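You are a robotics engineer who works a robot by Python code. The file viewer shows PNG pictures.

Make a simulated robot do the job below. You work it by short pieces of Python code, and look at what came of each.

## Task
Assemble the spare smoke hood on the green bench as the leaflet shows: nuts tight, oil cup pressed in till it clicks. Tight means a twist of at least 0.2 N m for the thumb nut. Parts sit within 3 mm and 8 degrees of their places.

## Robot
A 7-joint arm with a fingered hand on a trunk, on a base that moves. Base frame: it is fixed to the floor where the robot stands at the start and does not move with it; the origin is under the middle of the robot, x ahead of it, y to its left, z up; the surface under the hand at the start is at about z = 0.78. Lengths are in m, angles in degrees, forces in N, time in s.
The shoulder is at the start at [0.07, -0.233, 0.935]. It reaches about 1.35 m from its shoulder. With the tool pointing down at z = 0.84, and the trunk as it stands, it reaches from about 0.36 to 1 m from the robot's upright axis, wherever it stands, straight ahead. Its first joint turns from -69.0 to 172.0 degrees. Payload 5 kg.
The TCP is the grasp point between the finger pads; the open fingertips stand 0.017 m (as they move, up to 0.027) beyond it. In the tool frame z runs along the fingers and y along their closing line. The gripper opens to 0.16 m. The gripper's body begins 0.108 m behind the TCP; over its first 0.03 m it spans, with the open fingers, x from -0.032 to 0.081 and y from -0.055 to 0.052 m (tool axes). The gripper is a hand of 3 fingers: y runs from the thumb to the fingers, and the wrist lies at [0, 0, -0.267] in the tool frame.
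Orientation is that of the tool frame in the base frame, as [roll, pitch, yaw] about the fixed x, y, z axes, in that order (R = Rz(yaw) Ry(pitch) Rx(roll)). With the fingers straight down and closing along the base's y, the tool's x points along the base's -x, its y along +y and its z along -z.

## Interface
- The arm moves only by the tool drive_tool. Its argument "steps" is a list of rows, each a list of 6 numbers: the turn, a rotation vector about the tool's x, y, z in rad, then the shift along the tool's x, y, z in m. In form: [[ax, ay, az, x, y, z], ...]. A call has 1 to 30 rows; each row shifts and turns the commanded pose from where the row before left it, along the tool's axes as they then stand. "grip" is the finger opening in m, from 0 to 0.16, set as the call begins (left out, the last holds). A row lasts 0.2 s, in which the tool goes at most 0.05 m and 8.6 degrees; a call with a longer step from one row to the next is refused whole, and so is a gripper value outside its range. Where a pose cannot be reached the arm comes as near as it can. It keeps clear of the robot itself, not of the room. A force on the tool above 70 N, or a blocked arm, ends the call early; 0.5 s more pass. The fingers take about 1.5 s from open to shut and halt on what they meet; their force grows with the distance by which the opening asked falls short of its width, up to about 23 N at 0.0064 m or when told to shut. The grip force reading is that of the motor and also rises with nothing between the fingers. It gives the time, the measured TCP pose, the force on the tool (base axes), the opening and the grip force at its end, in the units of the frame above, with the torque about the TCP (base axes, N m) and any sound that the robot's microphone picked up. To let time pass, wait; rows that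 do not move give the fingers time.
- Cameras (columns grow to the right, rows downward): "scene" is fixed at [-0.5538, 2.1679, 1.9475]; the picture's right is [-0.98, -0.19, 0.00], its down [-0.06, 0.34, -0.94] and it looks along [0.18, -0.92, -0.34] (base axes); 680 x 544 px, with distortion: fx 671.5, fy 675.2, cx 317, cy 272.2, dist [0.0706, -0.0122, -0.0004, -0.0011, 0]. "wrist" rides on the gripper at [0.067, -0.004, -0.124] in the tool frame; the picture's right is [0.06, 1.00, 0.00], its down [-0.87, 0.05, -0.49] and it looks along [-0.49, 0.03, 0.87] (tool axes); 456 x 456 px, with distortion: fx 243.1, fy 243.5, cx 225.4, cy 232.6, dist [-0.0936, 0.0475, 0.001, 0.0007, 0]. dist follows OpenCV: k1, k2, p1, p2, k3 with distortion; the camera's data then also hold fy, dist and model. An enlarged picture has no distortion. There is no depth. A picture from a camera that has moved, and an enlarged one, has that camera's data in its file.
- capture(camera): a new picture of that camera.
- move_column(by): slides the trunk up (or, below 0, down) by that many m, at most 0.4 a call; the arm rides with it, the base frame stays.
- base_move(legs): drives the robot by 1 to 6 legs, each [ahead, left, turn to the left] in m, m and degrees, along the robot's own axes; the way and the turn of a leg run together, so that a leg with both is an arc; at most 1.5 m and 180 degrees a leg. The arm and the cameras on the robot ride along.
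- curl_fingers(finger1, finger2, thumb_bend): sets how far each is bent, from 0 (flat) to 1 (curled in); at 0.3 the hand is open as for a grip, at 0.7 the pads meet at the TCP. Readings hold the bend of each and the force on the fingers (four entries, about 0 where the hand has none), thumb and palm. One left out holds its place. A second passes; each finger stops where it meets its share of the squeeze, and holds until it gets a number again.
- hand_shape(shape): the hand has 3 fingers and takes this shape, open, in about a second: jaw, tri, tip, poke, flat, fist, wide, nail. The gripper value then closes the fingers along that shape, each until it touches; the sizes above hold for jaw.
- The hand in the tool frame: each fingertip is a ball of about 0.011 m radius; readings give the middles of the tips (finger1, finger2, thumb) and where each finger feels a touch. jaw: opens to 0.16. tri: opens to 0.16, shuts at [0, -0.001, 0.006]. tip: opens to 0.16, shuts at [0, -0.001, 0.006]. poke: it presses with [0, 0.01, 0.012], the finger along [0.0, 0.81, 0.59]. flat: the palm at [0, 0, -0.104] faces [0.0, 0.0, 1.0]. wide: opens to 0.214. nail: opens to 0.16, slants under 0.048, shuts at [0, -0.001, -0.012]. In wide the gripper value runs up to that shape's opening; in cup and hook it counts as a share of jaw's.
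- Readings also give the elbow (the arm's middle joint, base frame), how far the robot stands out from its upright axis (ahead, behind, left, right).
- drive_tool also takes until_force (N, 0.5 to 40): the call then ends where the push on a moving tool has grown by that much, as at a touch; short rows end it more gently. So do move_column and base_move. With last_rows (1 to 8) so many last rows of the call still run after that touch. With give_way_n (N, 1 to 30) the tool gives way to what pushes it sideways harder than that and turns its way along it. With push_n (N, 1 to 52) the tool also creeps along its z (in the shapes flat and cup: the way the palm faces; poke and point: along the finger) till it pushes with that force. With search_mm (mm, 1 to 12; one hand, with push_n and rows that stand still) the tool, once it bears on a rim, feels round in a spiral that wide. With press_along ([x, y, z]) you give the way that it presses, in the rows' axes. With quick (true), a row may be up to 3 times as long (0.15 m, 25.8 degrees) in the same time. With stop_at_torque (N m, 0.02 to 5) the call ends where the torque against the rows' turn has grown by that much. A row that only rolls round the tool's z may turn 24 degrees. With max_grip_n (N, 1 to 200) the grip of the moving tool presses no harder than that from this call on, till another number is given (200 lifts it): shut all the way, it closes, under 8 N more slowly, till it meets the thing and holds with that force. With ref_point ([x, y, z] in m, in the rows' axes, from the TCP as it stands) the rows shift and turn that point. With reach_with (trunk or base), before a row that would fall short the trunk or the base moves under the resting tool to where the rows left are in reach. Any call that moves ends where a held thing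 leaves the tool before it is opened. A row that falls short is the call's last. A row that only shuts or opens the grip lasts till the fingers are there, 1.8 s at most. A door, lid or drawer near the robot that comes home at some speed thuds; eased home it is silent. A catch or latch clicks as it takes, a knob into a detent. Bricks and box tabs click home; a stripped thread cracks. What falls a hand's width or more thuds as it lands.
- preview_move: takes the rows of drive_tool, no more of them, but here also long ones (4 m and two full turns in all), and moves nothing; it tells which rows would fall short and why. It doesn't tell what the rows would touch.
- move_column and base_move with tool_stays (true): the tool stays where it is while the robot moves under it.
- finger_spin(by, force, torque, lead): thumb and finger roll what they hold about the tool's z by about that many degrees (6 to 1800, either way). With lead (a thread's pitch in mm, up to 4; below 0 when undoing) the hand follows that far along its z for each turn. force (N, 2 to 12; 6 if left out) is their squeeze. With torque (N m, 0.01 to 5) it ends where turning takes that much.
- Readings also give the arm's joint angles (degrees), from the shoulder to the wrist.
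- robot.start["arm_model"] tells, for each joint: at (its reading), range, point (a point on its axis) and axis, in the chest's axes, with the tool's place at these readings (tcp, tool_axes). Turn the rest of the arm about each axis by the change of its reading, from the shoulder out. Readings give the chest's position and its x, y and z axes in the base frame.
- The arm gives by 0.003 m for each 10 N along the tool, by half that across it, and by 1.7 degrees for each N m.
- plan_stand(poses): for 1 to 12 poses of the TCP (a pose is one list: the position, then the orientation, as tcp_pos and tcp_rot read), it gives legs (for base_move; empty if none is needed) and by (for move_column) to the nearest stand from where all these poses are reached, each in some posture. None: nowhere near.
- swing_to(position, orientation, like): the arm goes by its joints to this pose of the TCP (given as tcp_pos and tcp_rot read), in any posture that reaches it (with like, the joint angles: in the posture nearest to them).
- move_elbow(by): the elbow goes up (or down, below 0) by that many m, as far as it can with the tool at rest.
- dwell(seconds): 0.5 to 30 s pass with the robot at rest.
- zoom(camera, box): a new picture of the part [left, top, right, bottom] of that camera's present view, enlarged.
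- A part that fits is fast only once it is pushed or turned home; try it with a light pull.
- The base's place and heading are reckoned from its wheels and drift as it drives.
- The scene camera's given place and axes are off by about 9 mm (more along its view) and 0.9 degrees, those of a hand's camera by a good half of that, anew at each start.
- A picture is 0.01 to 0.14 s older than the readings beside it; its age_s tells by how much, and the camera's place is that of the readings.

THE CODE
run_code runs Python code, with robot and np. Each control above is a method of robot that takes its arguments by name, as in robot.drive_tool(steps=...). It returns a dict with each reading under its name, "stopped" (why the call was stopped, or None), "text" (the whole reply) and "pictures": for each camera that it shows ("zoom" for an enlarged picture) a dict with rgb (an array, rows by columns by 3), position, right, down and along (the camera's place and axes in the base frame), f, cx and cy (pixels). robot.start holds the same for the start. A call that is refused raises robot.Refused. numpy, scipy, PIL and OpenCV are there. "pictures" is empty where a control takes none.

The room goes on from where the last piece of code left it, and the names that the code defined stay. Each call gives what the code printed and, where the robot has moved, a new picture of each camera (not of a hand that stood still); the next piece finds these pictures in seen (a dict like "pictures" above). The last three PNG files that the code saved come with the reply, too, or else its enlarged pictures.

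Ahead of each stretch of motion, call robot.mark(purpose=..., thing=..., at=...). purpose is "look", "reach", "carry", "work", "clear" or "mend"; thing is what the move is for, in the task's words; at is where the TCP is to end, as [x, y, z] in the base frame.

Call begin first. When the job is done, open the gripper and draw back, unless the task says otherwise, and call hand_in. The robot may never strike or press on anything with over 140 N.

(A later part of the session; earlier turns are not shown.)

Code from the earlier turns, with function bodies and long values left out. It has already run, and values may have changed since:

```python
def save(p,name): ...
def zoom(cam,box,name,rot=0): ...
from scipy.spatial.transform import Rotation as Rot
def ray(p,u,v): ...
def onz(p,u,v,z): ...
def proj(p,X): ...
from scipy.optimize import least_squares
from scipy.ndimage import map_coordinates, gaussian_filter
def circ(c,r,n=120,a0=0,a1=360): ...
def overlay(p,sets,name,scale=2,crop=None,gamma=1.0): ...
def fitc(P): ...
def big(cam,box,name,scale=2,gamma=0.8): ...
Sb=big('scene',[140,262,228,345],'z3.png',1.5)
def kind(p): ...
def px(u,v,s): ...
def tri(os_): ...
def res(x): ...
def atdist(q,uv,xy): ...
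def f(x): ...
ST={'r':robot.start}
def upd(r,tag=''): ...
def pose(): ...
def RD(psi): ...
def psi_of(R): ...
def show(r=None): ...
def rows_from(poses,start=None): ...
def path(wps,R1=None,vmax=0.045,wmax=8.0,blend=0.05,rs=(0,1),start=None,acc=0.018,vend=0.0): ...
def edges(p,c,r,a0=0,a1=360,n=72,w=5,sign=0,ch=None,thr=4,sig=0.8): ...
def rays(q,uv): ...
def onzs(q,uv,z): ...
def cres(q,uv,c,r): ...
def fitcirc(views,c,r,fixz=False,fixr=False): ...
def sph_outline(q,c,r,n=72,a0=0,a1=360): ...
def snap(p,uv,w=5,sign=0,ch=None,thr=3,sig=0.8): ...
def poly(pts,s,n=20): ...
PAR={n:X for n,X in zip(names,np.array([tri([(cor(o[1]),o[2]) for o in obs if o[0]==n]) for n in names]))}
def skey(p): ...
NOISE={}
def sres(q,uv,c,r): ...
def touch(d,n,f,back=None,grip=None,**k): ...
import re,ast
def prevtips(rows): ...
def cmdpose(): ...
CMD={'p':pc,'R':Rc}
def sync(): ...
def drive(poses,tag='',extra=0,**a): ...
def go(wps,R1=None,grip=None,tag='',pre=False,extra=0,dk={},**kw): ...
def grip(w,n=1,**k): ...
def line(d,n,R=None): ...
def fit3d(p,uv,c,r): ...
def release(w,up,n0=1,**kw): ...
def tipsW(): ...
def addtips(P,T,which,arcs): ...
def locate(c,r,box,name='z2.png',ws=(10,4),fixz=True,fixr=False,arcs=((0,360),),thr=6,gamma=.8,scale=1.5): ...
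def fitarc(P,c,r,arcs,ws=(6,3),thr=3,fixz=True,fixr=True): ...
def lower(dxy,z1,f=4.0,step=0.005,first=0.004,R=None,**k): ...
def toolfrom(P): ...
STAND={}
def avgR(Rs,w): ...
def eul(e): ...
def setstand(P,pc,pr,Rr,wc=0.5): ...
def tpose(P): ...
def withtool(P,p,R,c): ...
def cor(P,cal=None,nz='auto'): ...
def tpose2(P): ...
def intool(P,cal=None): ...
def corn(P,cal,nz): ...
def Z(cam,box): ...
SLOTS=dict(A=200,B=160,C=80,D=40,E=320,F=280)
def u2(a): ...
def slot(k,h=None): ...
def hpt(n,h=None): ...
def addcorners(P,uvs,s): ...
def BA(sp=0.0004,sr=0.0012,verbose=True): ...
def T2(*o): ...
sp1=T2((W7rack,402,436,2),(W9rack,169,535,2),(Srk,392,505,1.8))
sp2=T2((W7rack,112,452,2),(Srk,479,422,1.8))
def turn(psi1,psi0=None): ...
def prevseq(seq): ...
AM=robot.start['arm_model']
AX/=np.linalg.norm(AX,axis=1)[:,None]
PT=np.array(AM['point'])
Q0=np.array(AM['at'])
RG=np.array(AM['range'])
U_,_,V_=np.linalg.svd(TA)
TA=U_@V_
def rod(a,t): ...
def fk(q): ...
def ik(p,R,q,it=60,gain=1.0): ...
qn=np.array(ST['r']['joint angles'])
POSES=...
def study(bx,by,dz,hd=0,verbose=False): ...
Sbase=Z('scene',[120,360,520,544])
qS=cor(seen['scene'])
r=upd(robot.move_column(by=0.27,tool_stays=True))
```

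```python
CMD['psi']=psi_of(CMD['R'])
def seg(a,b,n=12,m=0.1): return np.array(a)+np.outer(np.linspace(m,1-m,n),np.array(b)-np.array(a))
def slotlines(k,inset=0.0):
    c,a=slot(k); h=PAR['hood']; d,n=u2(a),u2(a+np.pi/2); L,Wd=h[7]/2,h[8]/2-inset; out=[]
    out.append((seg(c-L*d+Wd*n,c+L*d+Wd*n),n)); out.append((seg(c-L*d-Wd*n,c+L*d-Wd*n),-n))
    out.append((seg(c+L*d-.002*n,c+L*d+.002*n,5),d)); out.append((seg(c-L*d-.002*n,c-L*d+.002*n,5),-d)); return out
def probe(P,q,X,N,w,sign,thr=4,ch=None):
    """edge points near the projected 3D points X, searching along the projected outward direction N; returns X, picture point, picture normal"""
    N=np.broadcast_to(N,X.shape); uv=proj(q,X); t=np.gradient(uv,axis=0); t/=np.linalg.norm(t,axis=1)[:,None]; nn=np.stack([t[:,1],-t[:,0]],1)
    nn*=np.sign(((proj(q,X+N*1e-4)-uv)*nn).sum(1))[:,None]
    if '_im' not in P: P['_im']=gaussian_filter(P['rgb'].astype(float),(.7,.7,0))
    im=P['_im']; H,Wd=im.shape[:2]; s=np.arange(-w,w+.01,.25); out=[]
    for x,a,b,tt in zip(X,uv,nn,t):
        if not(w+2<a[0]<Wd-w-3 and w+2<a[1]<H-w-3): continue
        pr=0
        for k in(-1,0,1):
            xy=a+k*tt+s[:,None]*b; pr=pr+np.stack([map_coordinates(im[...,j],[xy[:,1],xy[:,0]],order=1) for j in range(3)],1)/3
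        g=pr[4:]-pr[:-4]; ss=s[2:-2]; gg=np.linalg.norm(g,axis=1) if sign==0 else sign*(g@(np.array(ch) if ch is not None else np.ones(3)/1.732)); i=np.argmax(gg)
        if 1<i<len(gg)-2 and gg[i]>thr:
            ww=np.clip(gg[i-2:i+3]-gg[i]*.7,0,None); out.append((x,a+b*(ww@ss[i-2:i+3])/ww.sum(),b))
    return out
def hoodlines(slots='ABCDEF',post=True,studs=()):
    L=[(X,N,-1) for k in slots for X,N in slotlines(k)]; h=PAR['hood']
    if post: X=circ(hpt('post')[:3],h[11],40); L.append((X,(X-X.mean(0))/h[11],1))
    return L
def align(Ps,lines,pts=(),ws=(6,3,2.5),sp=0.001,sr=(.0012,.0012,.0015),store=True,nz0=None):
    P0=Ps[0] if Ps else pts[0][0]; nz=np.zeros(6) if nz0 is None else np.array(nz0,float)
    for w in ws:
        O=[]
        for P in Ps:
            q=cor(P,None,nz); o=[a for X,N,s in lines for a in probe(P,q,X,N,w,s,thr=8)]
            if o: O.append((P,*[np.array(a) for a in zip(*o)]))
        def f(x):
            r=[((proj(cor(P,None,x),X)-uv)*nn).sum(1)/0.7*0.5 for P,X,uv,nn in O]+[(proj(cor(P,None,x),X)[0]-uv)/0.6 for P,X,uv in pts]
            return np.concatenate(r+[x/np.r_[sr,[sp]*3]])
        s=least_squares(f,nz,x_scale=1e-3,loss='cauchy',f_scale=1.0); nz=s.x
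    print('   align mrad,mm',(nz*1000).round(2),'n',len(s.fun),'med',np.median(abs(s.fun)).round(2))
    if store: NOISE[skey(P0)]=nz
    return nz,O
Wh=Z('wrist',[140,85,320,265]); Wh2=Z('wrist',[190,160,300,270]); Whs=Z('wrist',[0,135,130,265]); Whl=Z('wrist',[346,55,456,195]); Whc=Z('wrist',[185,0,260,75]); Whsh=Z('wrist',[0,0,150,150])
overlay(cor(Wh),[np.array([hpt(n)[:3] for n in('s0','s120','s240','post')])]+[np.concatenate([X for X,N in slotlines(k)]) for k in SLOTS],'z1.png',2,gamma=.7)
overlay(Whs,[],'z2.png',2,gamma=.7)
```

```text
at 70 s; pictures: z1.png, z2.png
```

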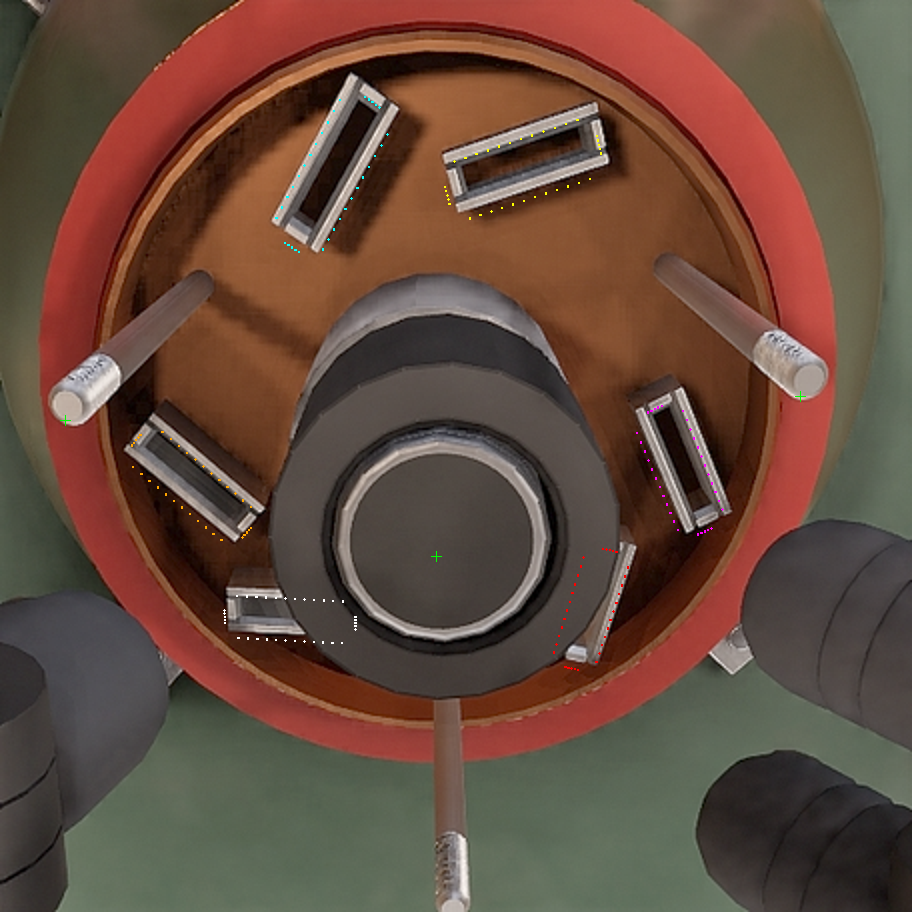

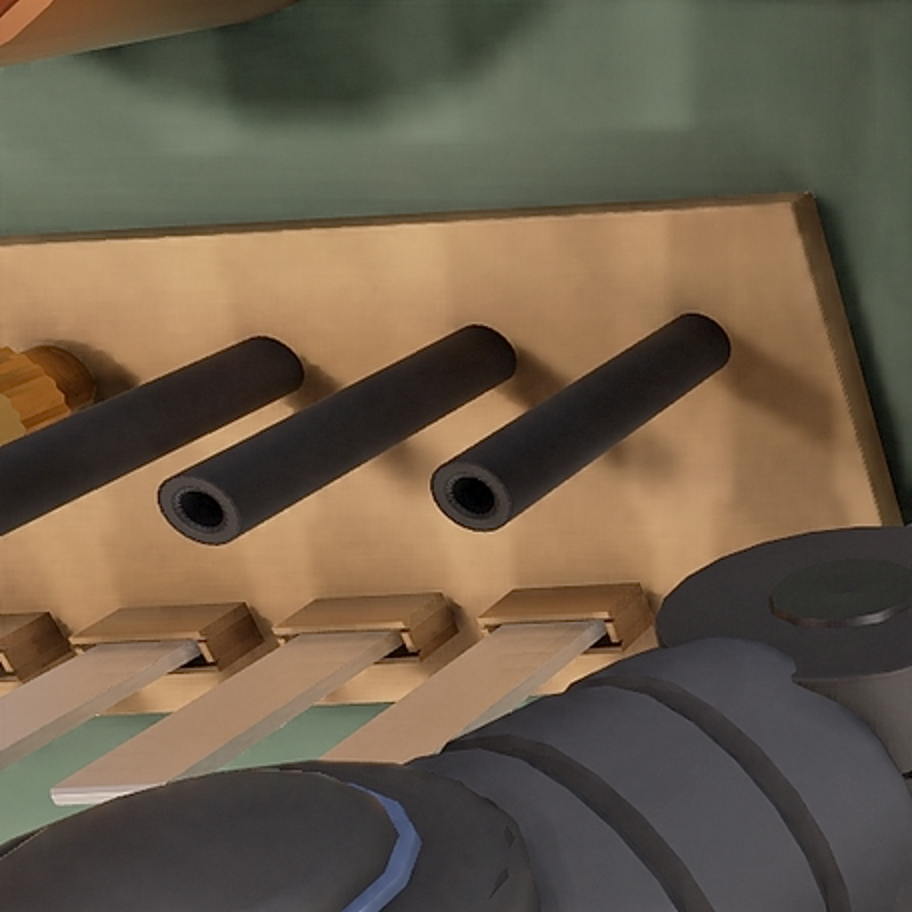

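```python
pts=[(Wh,hpt('s240'),px(67,406,2)),(Wh,hpt('s120'),px(808,380,2)),(Wh,hpt('s0'),px(453,908,2)),(Whs,sp1,px(472,495,2)),(Whs,sp2,px(200,509,2))]
nz,_=align([],[],pts,ws=(1,),sp=.01,sr=(.0012,.0012,.01),store=False)
nz,O=align([Wh,Wh2],hoodlines('ABCF'),pts,ws=(3,2.5),sp=.01,sr=(.0012,.0012,.01),store=False,nz0=nz)
NOISE[skey(Wh)]=nz
overlay(cor(Wh),[np.array([hpt(n)[:3] for n in('s0','s120','s240','post')]),O[0][2]]+[np.concatenate([X for k in SLOTS for X,N in slotlines(k)])],'z1.png',2,gamma=.7)
print(T2((Whs,51,797,2),(Sb,480,169,1.5)),T2((Whs,51,797,2),(Sb,520,129,1.5)),T2((Whs,51,797,2),(Sb,465,189,1.5)))
for k,psi,pk in (('C',23.9,90),('D',-16.1,-90),('A',143.9,90),('B',103.9,90),('E',-96.1,-90),('E',263.9,90),('F',223.9,90)):
    c,a=slot(k)
    print(k,psi,prevseq([([.44,-.21,1.05],-7),([.536,-.655,1.0],pk),([.536,-.655,.88],pk),([.536,-.655,1.0],pk),([c[0],c[1],1.08],psi),([c[0],c[1],.96],psi)]))
```

```text
align mrad,mm [ 0.19 -0.2  -2.21  2.09 -0.77 -0.2 ] n 16 med 0.21
   align mrad,mm [ 0.78 -0.19 -2.09  2.05 -0.84 -0.02] n 265 med 0.14
[ 0.55042591 -0.53806728  0.86212577] [ 0.51863991 -0.49203233  0.9021532 ] [ 0.56514539 -0.56089754  0.84222541]
C 23.9 every row is in reach
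D -16.1 every row is in reach
A 143.9 every row is in reach
B 103.9 every row is in reach
E -96.1 would fall short: row 6, 7 (row 6: joint 5, 7 at its end (1 is at the shoulder); short by 0.02 m and 0.0 degrees; another posture of the arm reaches the last pose; with reach_with the robot looks for a place from which the rows are in reach)
E 263.9 every row is in reach
F 223.9 every row is in reach
at 70 s; pictures: scene, wrist, z1.png
```

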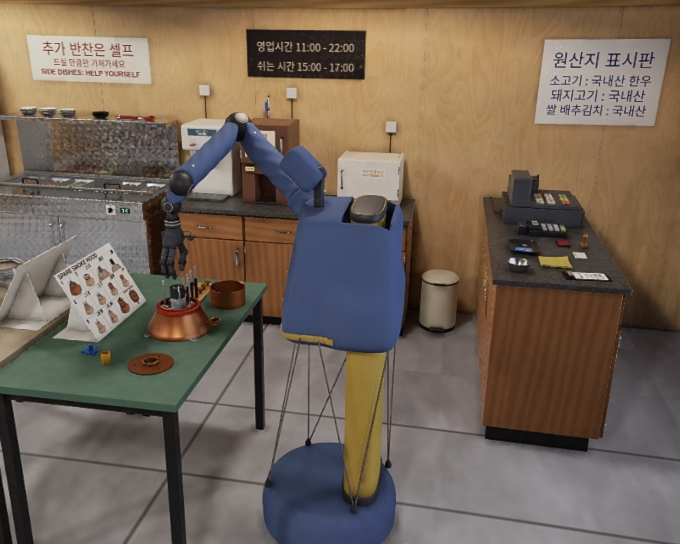

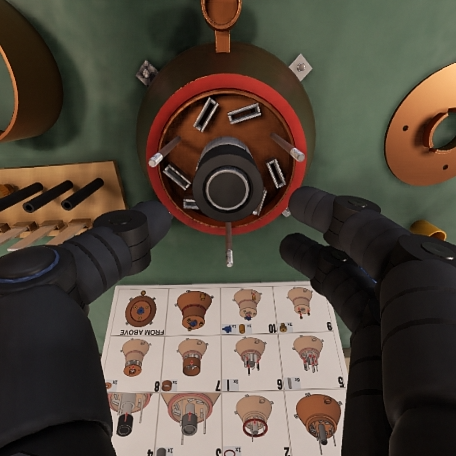

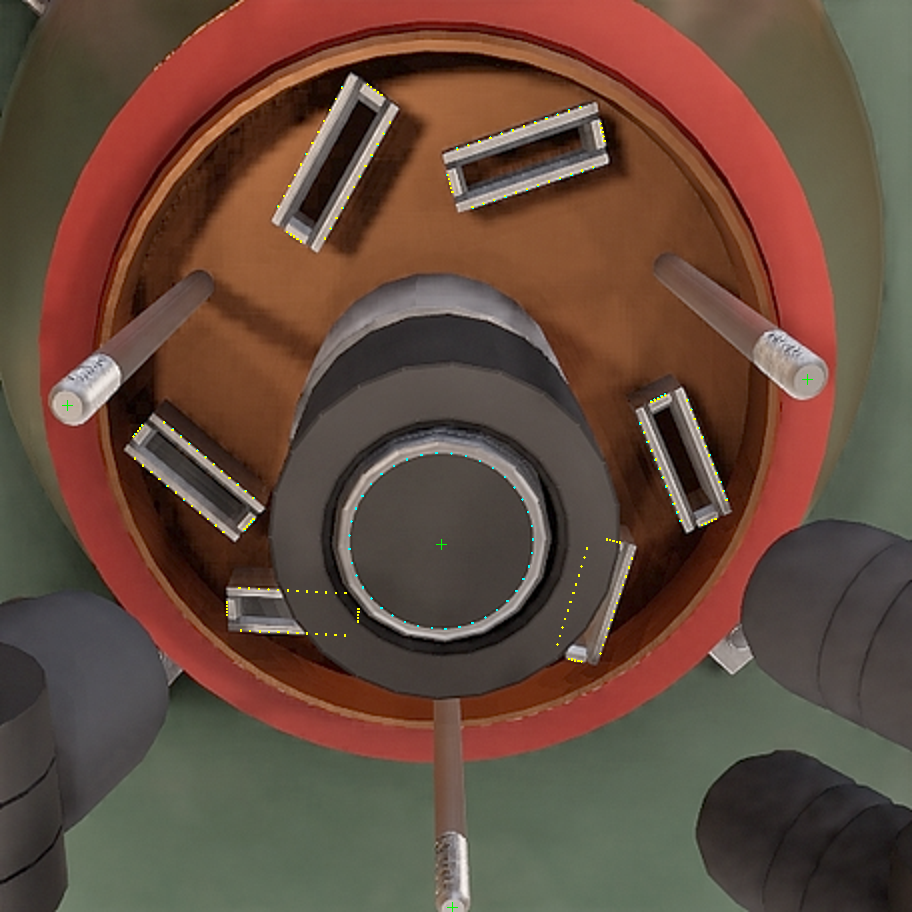

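```python
p0_,R0_=tpose(Wh); Ro=Rot.from_rotvec([0,0,nz[2]]).as_matrix(); ODO={'R':Ro,'t':p0_+np.array([nz[3],nz[4],0])-Ro@p0_}
def rawpose():
    r=ST['r']; return np.array(r['tcp_pos']),eul(r['tcp_rot'])
def pose():
    p,R=rawpose(); return ODO['R']@p+ODO['t'],ODO['R']@R
def prevtips(rows):
    t=robot.preview_move(steps=rows)['text']; m=re.search(r'base frame\): (\[\[.*\]\])',t); return np.array(ast.literal_eval(m.group(1)))@ODO['R'].T+ODO['t']
_toolfrom0=toolfrom
def toolfrom(P):
    p,R=_toolfrom0(P); return ODO['R']@p+ODO['t'],ODO['R']@R
STAND[skey(Wh)]=(Ro@p0_+ODO['t'],Ro@R0_); NOISE[skey(Wh)]=nz*[1,1,0,0,0,1]
CMD['p']=Ro@CMD['p']+ODO['t']; CMD['R']=Ro@CMD['R']
def unwrap():
    CMD['psi']+=(psi_of(CMD['R'])-CMD['psi']+180)%360-180
def goz(wps,psi=None,R=None,**kw):
    unwrap(); psi=CMD['psi'] if psi is None else psi
    r=go(wps,([0,0,np.radians(psi-CMD['psi'])],RD(psi) if R is None else R),**kw)
    if not kw.get('pre'): CMD['psi']=psi; unwrap()
    return r
VX=0.536
robot.mark(purpose='reach',thing='first vane',at=[VX,-0.405,0.88])
r=upd(robot.hand_shape(shape='tri')); show()
goz([[.50,-.34,1.035],[VX,-.405,.99],[VX,-.405,.925]],90,blend=[.08,.04],grip=0.022,rs=(0,.85))
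Wv=Z('wrist',[150,110,310,270]); Sv=Z('scene',[165,235,235,310])
overlay(cor(Wv),[np.array([[VX,-.405+s*.012,.88] for s in(-1,1)])],'z1.png',2,gamma=.7); overlay(Sv,[],'z2.png',1.5,gamma=.8)
```

```text
t 70.7 pos [0.4352, -0.2074, 1.0293] rot [-180.0, -0.2, 173.2] F [0.2, -0.3, 0.2] T [-0.01, -0.01, 0.0] w 0.1599 gf 0.1 stopped None
   tips [[0.0156, 0.089, 0.0071], [-0.0143, 0.0899, 0.0068], [-0.0001, -0.091, 0.0058]] ff [0.0, 0.1, 0.0, 0.0, 0.0, 0.1] q [132.9, 24.0, -121.2, 119.1, -61.2, 28.2, 98.4] {}
t 74.5 pos [0.5348, -0.4026, 0.9245] rot [179.7, 0.1, -90.0] F [-0.7, 0.2, 0.8] T [0.0, 0.01, -0.02] w 0.0216 gf 0.0 stopped None
   tips [[0.0146, 0.0216, 0.0063], [-0.0153, 0.0209, 0.0059], [-0.0007, -0.0231, 0.0048]] ff [0.0, 0.1, 0.0, 0.1, 0.1, 0.1] q [121.6, 39.2, -126.2, 109.3, -68.1, 17.8, -24.0] {"joints allow a turn about the tool's z of": [200.0, -150.0]}
   cmd [ 0.536 -0.405  0.925] psi 90.0
at 74 s; pictures: scene, wrist, z1.png, z2.png
```

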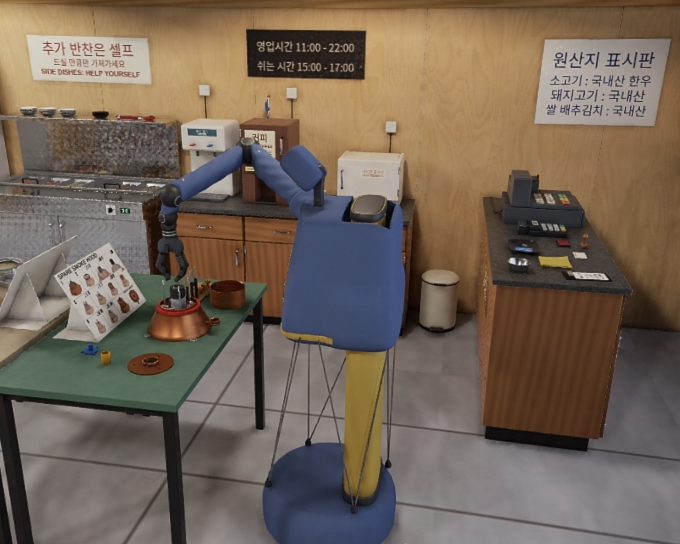

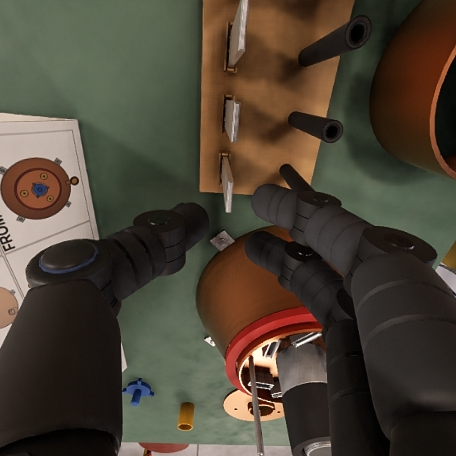

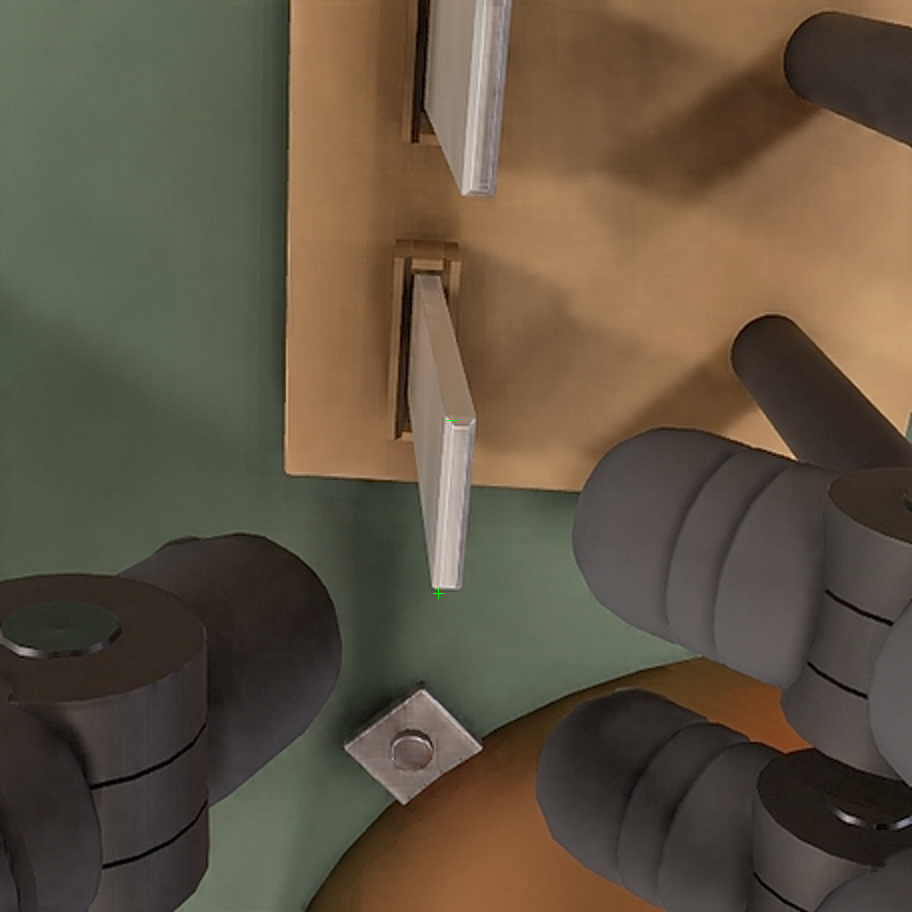

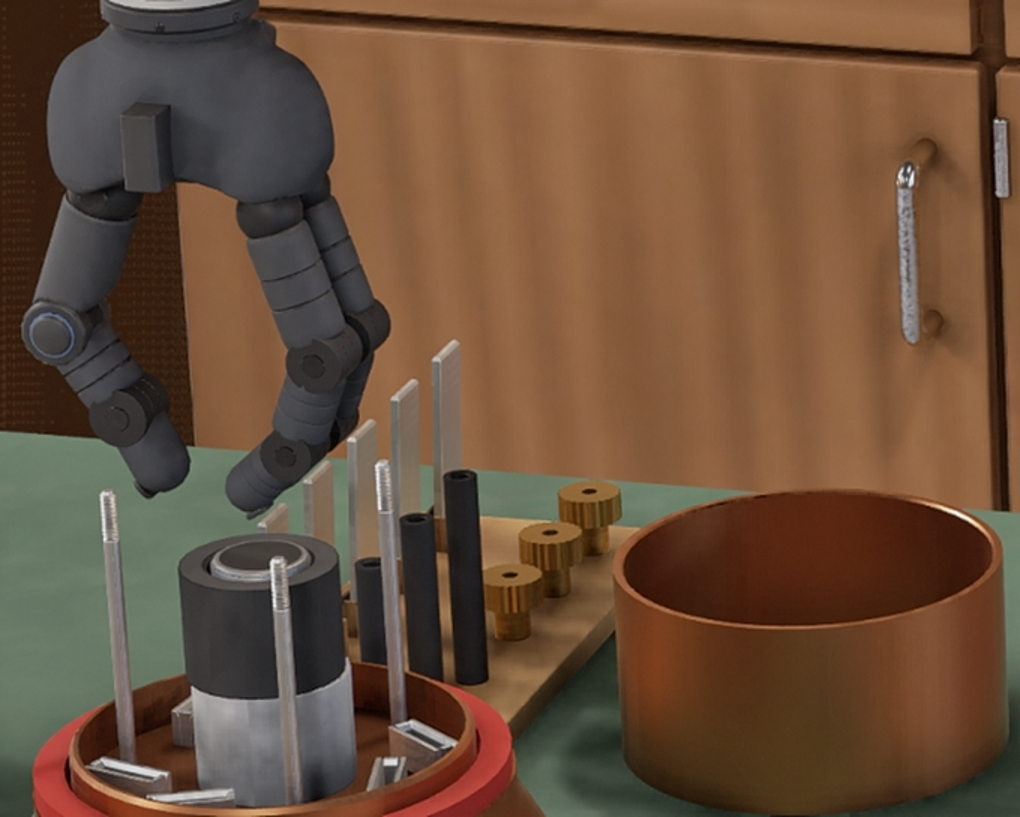

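```python
print(T2((Wv,478,189,2),(Sv,262,524,1.5)))
q=cor(Wv); zt=T2((Wv,478,189,2),(Sv,262,524,1.5))[2]
for a in[(448,421),(474,421),(433,588),(459,588)]: print(onz(q,*px(*a,2),zt-.001).round(4))
for a in[(397,257),(461,259),(388,438)]: print('holder',onz(q,*px(*a,2),.8065).round(4))
for a in[(415,272),(440,272)]: print('base',onz(q,*px(*a,2),.803).round(4))
qs=cor(Sv)
for a in [(272,515),(318,469),(361,428),(404,388),(446,349)]: print(onz(qs,*px(*a,1.5),zt).round(4))
Wv2=Z('wrist',[190,0,380,160]); overlay(Wv2,[],'z1.png',2,gamma=.7)
Wvl=Z('wrist',[0,130,110,240]); overlay(Wvl,[],'z2.png',1.5,gamma=.8)
```

```text
[ 0.53520967 -0.44449116  0.88054071]
[ 0.5364 -0.4167  0.8795]
[ 0.5332 -0.4169  0.8795]
[ 0.5368 -0.3936  0.8795]
[ 0.5333 -0.3938  0.8795]
holder [ 0.5439 -0.4211  0.8065]
holder [ 0.533  -0.4214  0.8065]
holder [ 0.5439 -0.389   0.8065]
base [ 0.5407 -0.418   0.803 ]
base [ 0.5363 -0.4183  0.803 ]
[ 0.5353 -0.4547  0.8805]
[ 0.5362 -0.5082  0.8805]
[ 0.5362 -0.5576  0.8805]
[ 0.5359 -0.6073  0.8805]
[ 0.5355 -0.6573  0.8805]
at 74 s; pictures: z1.png, z2.png
```

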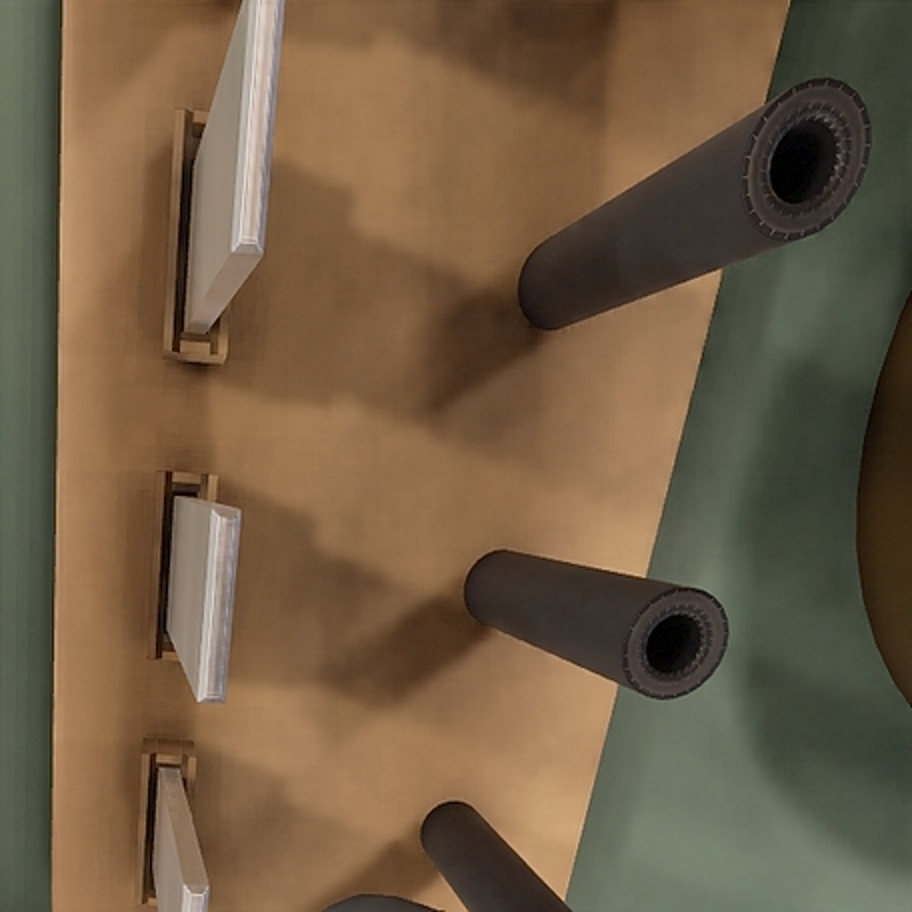

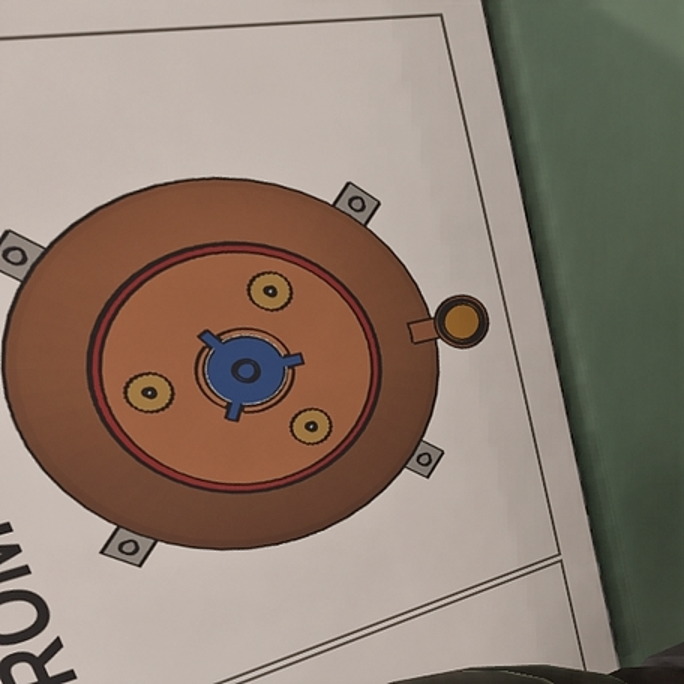

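```python
goz([[.5372,-.4052,.8805]],grip=0.018)
r=grip(0.0,1,max_grip_n=8)
Wv=Z('wrist',[170,130,290,270]); overlay(Wv,[],'z1.png',2,gamma=.7)
```

```text
t 75.4 pos [0.5328, -0.4035, 0.8782] rot [179.7, 0.1, -90.0] F [0.1, 0.4, 0.5] T [0.0, 0.02, 0.02] w 0.0179 gf 0.0 stopped None
   tips [[0.0154, 0.0194, 0.0057], [-0.0146, 0.0196, 0.0067], [0.0005, -0.0217, 0.0047]] ff [0.0, 0.0, 0.0, 0.1, 0.1, 0.0] q [118.0, 39.3, -126.6, 109.3, -66.3, 14.3, -23.6] {"joints allow a turn about the tool's z of": [200.0, -150.0]}
   cmd [ 0.5372 -0.4052  0.8805] psi 90.0
t 76.9 pos [0.5345, -0.4032, 0.8788] rot [179.7, 0.2, -90.1] F [-0.7, 0.2, -1.0] T [0.02, 0.0, -0.03] w 0.0 gf 7.7 stopped None
   tips [[0.015, 0.0111, 0.006], [-0.015, 0.0103, 0.0056], [0.0005, -0.0101, 0.0052]] ff [3.6, 2.8, 0.0, 0.1, 6.6, 0.0] q [118.0, 39.3, -126.6, 109.3, -66.3, 14.4, -23.7] {'mean force': [0.08, -0.13, 0.07], 'touch': [[0.0144, 0.0033, 0.0062], [-0.0099, 0.0031, 0.0053], [0.0006, -0.0009, 0.0054]], "joints allow a turn about the tool's z of": [200.0, -150.0]}
   cmd [ 0.5372 -0.4052  0.8805] psi 90.0
at 77 s; pictures: scene, wrist, z1.png
```

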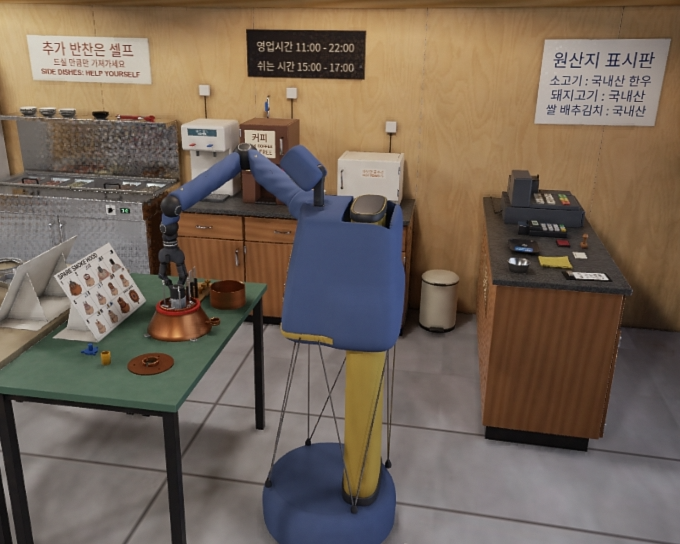

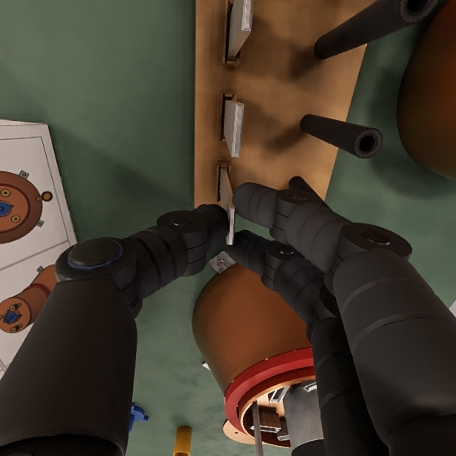

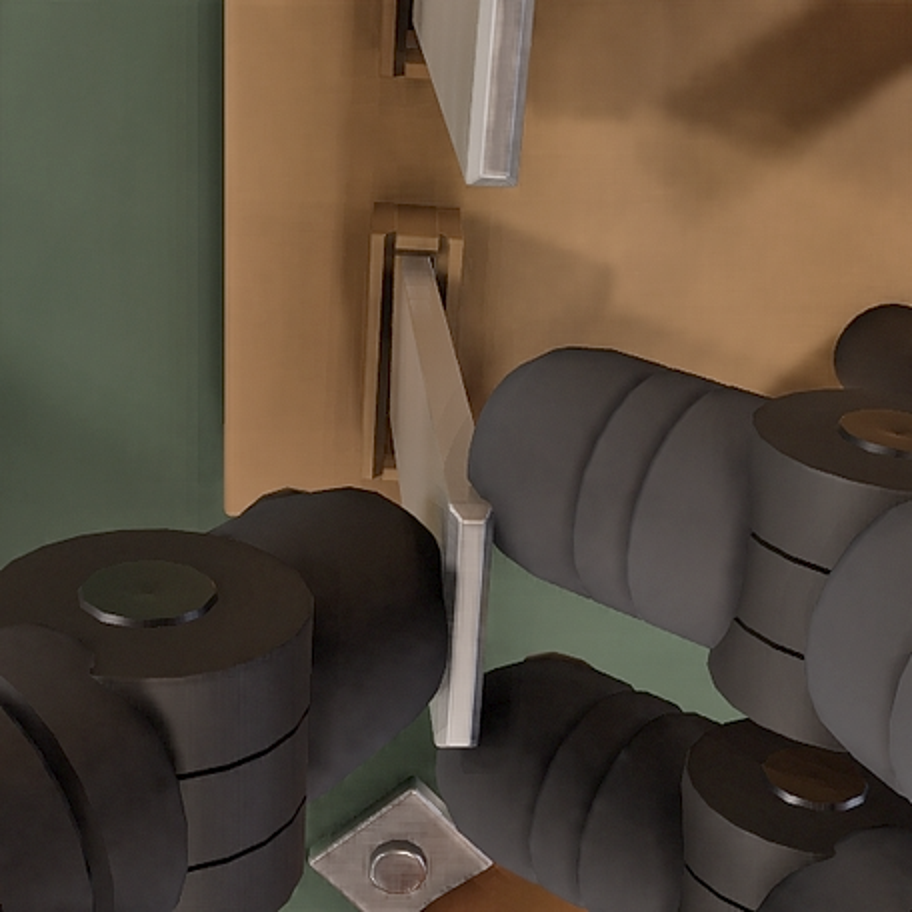

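```python
def slotpsi(k):
    return (np.degrees(slot(k)[1])+60)%360-60
def carry_vane(k,off=(0.002,0.0),zh=0.989):
    c,a=slot(k); psi=slotpsi(k); tgt=c-RD(psi)@np.array([*off,0]); p0=CMD['p'].copy()
    robot.mark(purpose='carry',thing='vane',at=[float(tgt[0]),float(tgt[1]),0.962])
    wps=[[p0[0],p0[1],1.0],[(p0[0]+tgt[0])/2,(p0[1]+tgt[1])/2,1.10],[tgt[0],tgt[1],1.10],[tgt[0],tgt[1],zh]]
    ps=path(wps,([0,0,np.radians(psi-CMD['psi'])],RD(psi)),start=(CMD['p'],CMD['R']),blend=[.08,.08,.035],rs=(.12,.82),acc=0.012,wmax=8.4)
    t=robot.preview_move(steps=rows_from(ps[:30],(CMD['p'],CMD['R'])))['text']; assert t.startswith('every'),t
    while ps:
        r=drive(ps[:30],'carry'); ps=ps[30:]
        if r['stopped']: break
    CMD['psi']=psi; unwrap(); return r
r=carry_vane('D')
Wa1=Z('wrist',[185,135,265,215]); Wa2=Z('wrist',[185,180,265,260]); Wa3=Z('wrist',[60,30,340,310]); Sa1=Z('scene',[155,265,205,320])
overlay(cor(Wa1),[np.concatenate([X for X,N in slotlines('D')])],'z1.png',2,gamma=.7); overlay(cor(Wa3),[np.concatenate([X for k in SLOTS for X,N in slotlines(k)]),np.array([hpt(n)[:3] for n in('s0','s120','s240','post')])],'z2.png',2,gamma=.7); overlay(Sa1,[],'z3.png',1.5,gamma=.8)
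```

```text
t 81.4 pos [0.4813, -0.1729, 0.9882] rot [179.9, -0.3, 164.2] F [-0.1, 0.0, -0.7] T [-0.01, 0.01, -0.03] w 0.0011 gf 5.3 stopped None
   tips [[0.015, 0.0111, 0.006], [-0.0141, 0.0117, 0.0052], [0.0005, -0.0112, 0.004]] ff [2.0, 2.7, 0.1, 0.0, 4.6, 0.1] q [122.7, 21.7, -115.2, 111.7, -67.5, 23.6, 103.9] {'touch': [[0.0138, 0.002, 0.0054], [-0.0101, 0.003, 0.005], [0.0008, -0.0011, 0.004]], "joints allow a turn about the tool's z of": [70.0, -280.0]}
   cmd [ 0.4836 -0.175   0.989 ] psi -16.1
at 81 s; pictures: scene, wrist, z1.png, z2.png, z3.png
```

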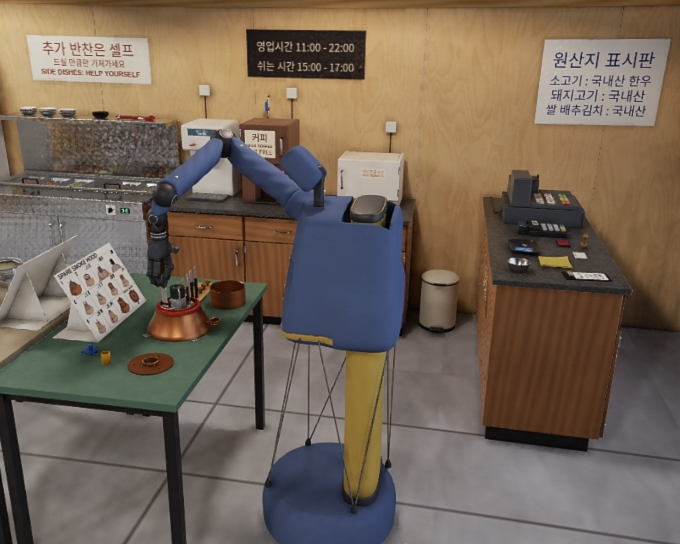

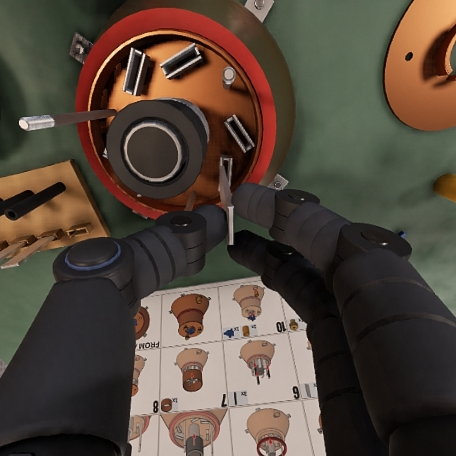

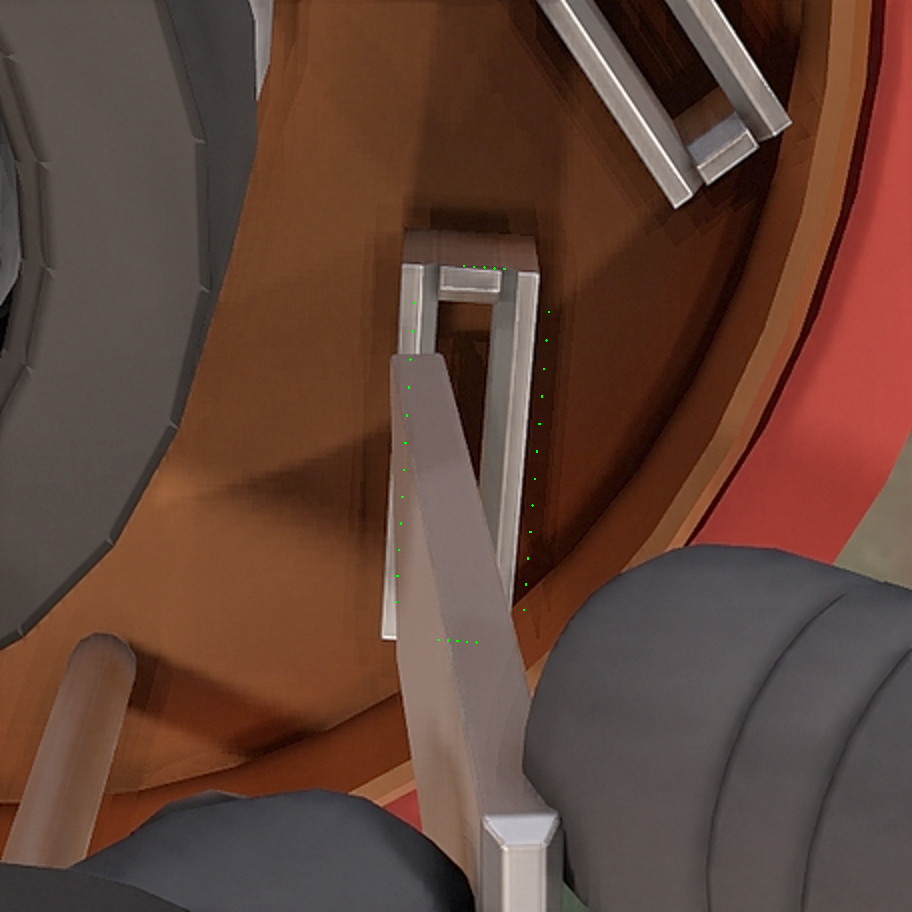

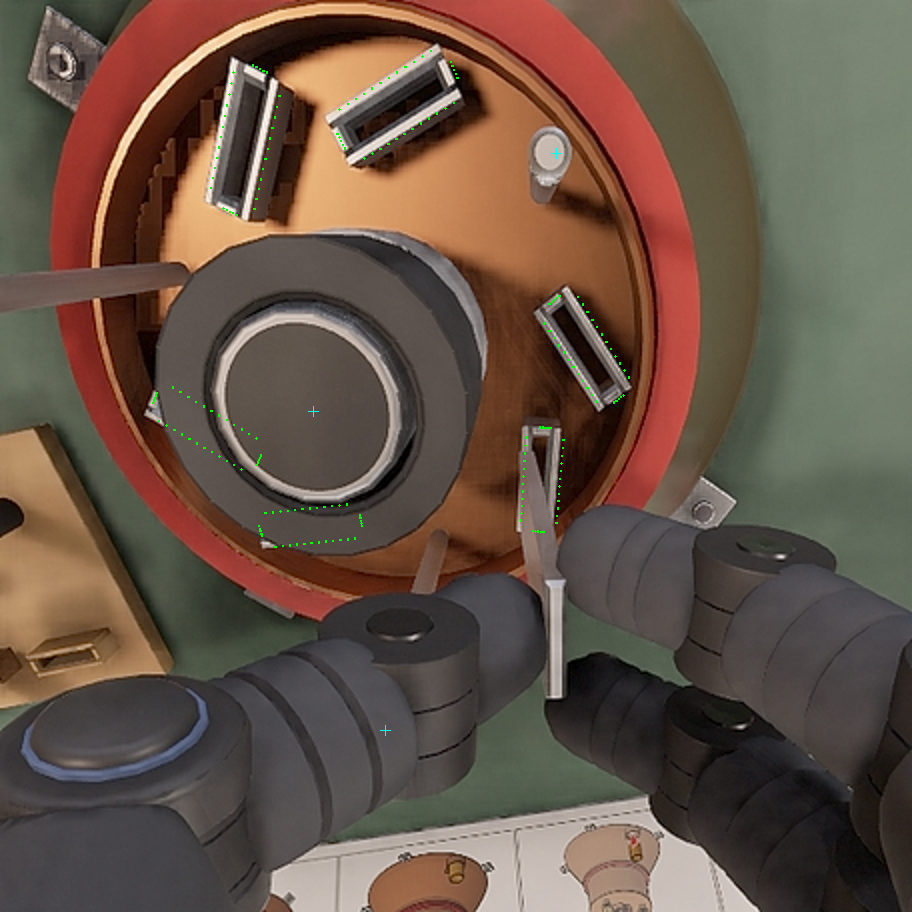

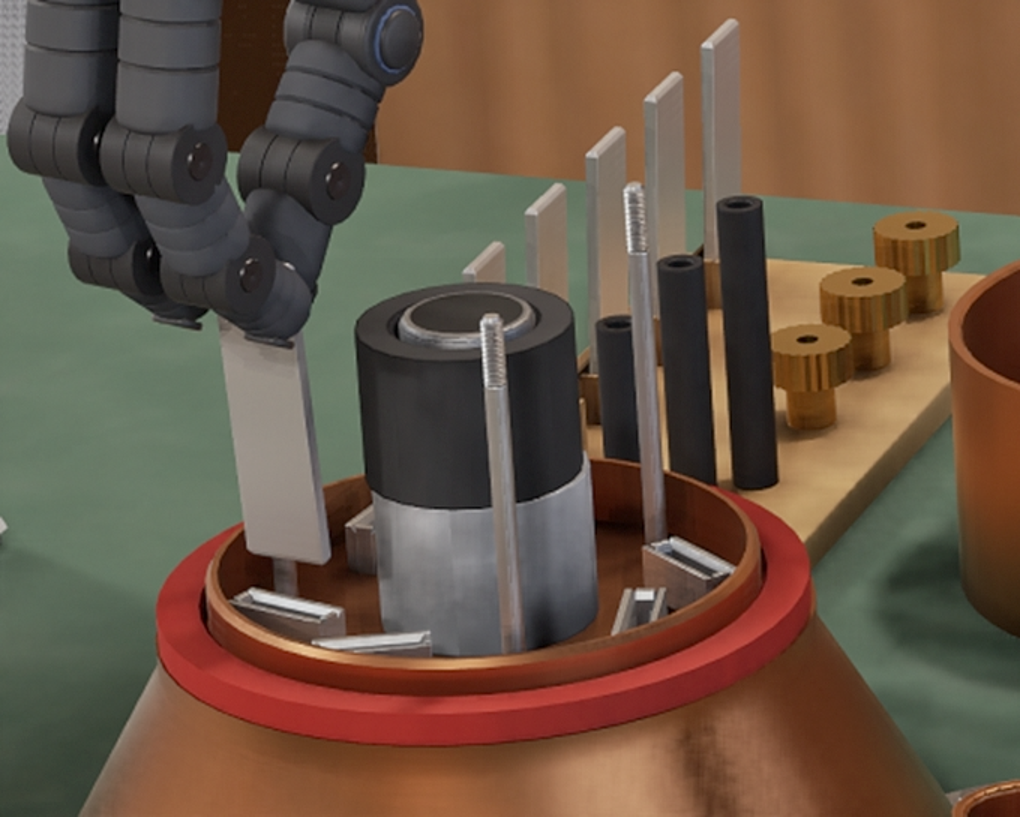

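```python
nz,O=align([Wa3],hoodlines('ABC'),ws=(5,2.5),store=False)
nz,O=align([Wa3,Wa1],hoodlines('ABC')+[(X,N,-1) for X,N in slotlines('D')[0:1]+slotlines('D')[3:4]],ws=(3,2.5),nz0=nz)
VD={'W':.024,'T':.004,'L':.088}
def vpt(v,x,y,z,D=VD): return v[:3]+Rot.from_rotvec(v[3:6]).as_matrix()@np.array([x*D['W']/2,y*D['T']/2,z])
overlay(Wa2,[],'z1.png',2,gamma=.7)
pt,Rt=tpose2(Wa1)
VO=[(Wa1,(1,-1,'L'),px(393,354,2)),(Wa1,(1,1,'L'),px(442,354,2)),(Wa1,(1,-1,.001),px(482,815,2)),(Wa1,(1,1,.001),px(559,815,2)),(Wa3,(-1,-1,.001),px(546,697,2)),(Wa3,(-1,1,.001),px(565,697,2)),
(Sa1,(-1,1,'L'),px(247,552,1.5)),(Sa1,(1,1,'L'),px(322,565,1.5))]
def f(x):
    D=dict(W=x[6],T=x[7],L=x[8]); r=[]
    for P,(a,b,c),uv in VO: r+=list((proj(cor(P),pt+Rt@vpt(x,a,b,x[8] if c=='L' else c,D))[0]-uv)*(0.5 if P is Sa1 else 1))
    return np.r_[r,(x[8]-.088)*1e3]
s=least_squares(f,[0,0,0,0,0,0,.024,.004,.088],x_scale=1e-3); print(s.x[:3].round(4),np.degrees(s.x[3:6]).round(2),s.x[6:].round(4),s.fun.round(1))
v=s.x[:6]; foot=pt+Rt@vpt(v,0,0,s.x[8]); c,a=slot('D'); print('foot-slot in tool',Rt.T@(foot-c))
```

```text
align mrad,mm [-0.05 -0.02  0.22  0.3   1.09  0.13] n 148 med 0.15
   align mrad,mm [ 0.06  0.47  0.51  0.28  1.06 -0.11] n 198 med 0.16
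[ 0.0025  0.0008 -0.0021] [ 3.76 -0.47 -4.14] [0.0234 0.0036 0.088 ] [ 0.1  0.3 -0.1 -0.3  0.1  0.6  0.1 -0.6 -0.4  0.2 -0.1 -0.2  0.  -0.
 -0.3  0.  -0. ]
foot-slot in tool [ 0.0002717  -0.0029498  -0.01370067]
at 81 s; pictures: z1.png
```

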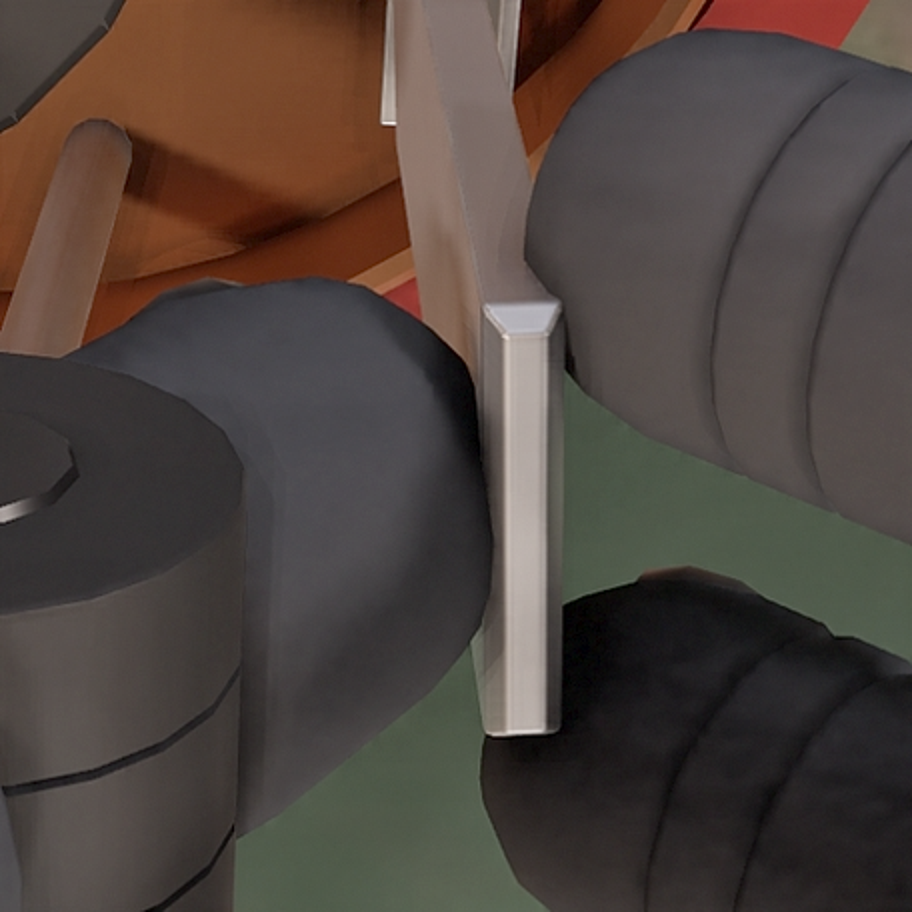

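```python
def insert_vane(k,v,P,lean=0.003,f=2.5):
    pt,Rt=tpose2(P); c,a=slot(k); Rv=Rt@Rot.from_rotvec(v[3:6]).as_matrix()
    yaw=(np.arctan2(-Rv[1,0],-Rv[0,0])-a+np.pi)%(2*np.pi)-np.pi
    dR=Rot.from_rotvec([0,0,-yaw]).as_matrix()
    n=u2(a+np.pi/2); d=u2(a); ax=dR@Rv[:,2]; pit=np.arctan2(ax@d,-ax[2])
    dR=Rot.from_rotvec(n*pit).as_matrix()@dR
    Rn=dR@Rt; foot=Rn@vpt(v,0,0,VD['L']); top=Rn@v[:3]
    base=c-foot+(CMD['p']-pt); Rc=dR@CMD['R']; l0=(top-foot)@n; sh=(np.clip(l0,-lean,lean)-l0)*n
    print('   yaw',np.degrees(yaw).round(1),'pitch',np.degrees(pit).round(1),'lean',round(l0,4),'corr',(base-CMD['p']).round(4))
    up=np.array([0,0,1.]); mid=avgR([CMD['R'],Rc],[1,1]); tgt=base+up*.005
    ps=[((CMD['p']+tgt)/2,mid),(tgt,Rc),(base+up*.002,Rc),(base-up*.001,Rc),(base-up*.004,Rc),(base-up*.007+sh*.4,Rc),(base-up*.010+sh*.8,Rc),(base-up*.013+sh,Rc),(base-up*.0155+sh,Rc),(base-up*.018+sh,Rc)]
    r=drive(ps,'insert',until_force=f); print('   depth',round(base[2]-CMD['p'][2],4)); return base[2]-CMD['p'][2]
VD.update(W=.0234,T=.0036)
V_last=v.copy()
dep=insert_vane('D',v,Wa1)
Wa1=Z('wrist',[165,120,295,250]); Sa1=Z('scene',[155,265,205,320]); overlay(Wa1,[],'z1.png',1.5,gamma=.7); overlay(Sa1,[],'z2.png',1.3,gamma=.8)
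```

```text
yaw 4.3 pitch -0.0 lean 0.0056 corr [ 0.0013  0.0026 -0.0137]
t 84.1 pos [0.4814, -0.1744, 0.9614] rot [180.0, 0.1, 159.7] F [0.1, -0.1, 1.3] T [-0.02, 0.02, 0.01] w 0.0001 gf 7.0 stopped stopped in row 10: the force on the tool changed by as much as was asked; the commanded pose now lies on the row's line, as far along as the tool got
   tips [[0.015, 0.01, 0.0058], [-0.015, 0.0098, 0.0058], [0.0005, -0.0106, 0.0051]] ff [2.7, 3.7, 0.0, 0.0, 5.9, 0.0] q [120.7, 21.6, -115.8, 112.3, -66.8, 20.8, 108.9] {'touch': [[0.0141, 0.0021, 0.0054], [-0.0101, 0.0038, 0.0063], [0.0009, -0.0015, 0.005]], "joints allow a turn about the tool's z of": [60.0, -290.0], 'stopped in row 10': "the force on the tool changed by as much as was asked; the commanded pose now lies on the row's line, as far along as the tool got"}
   cmd [ 0.4841 -0.1749  0.9612] psi -20.4
   depth 0.0141
at 84 s; pictures: scene, wrist, z1.png, z2.png
```

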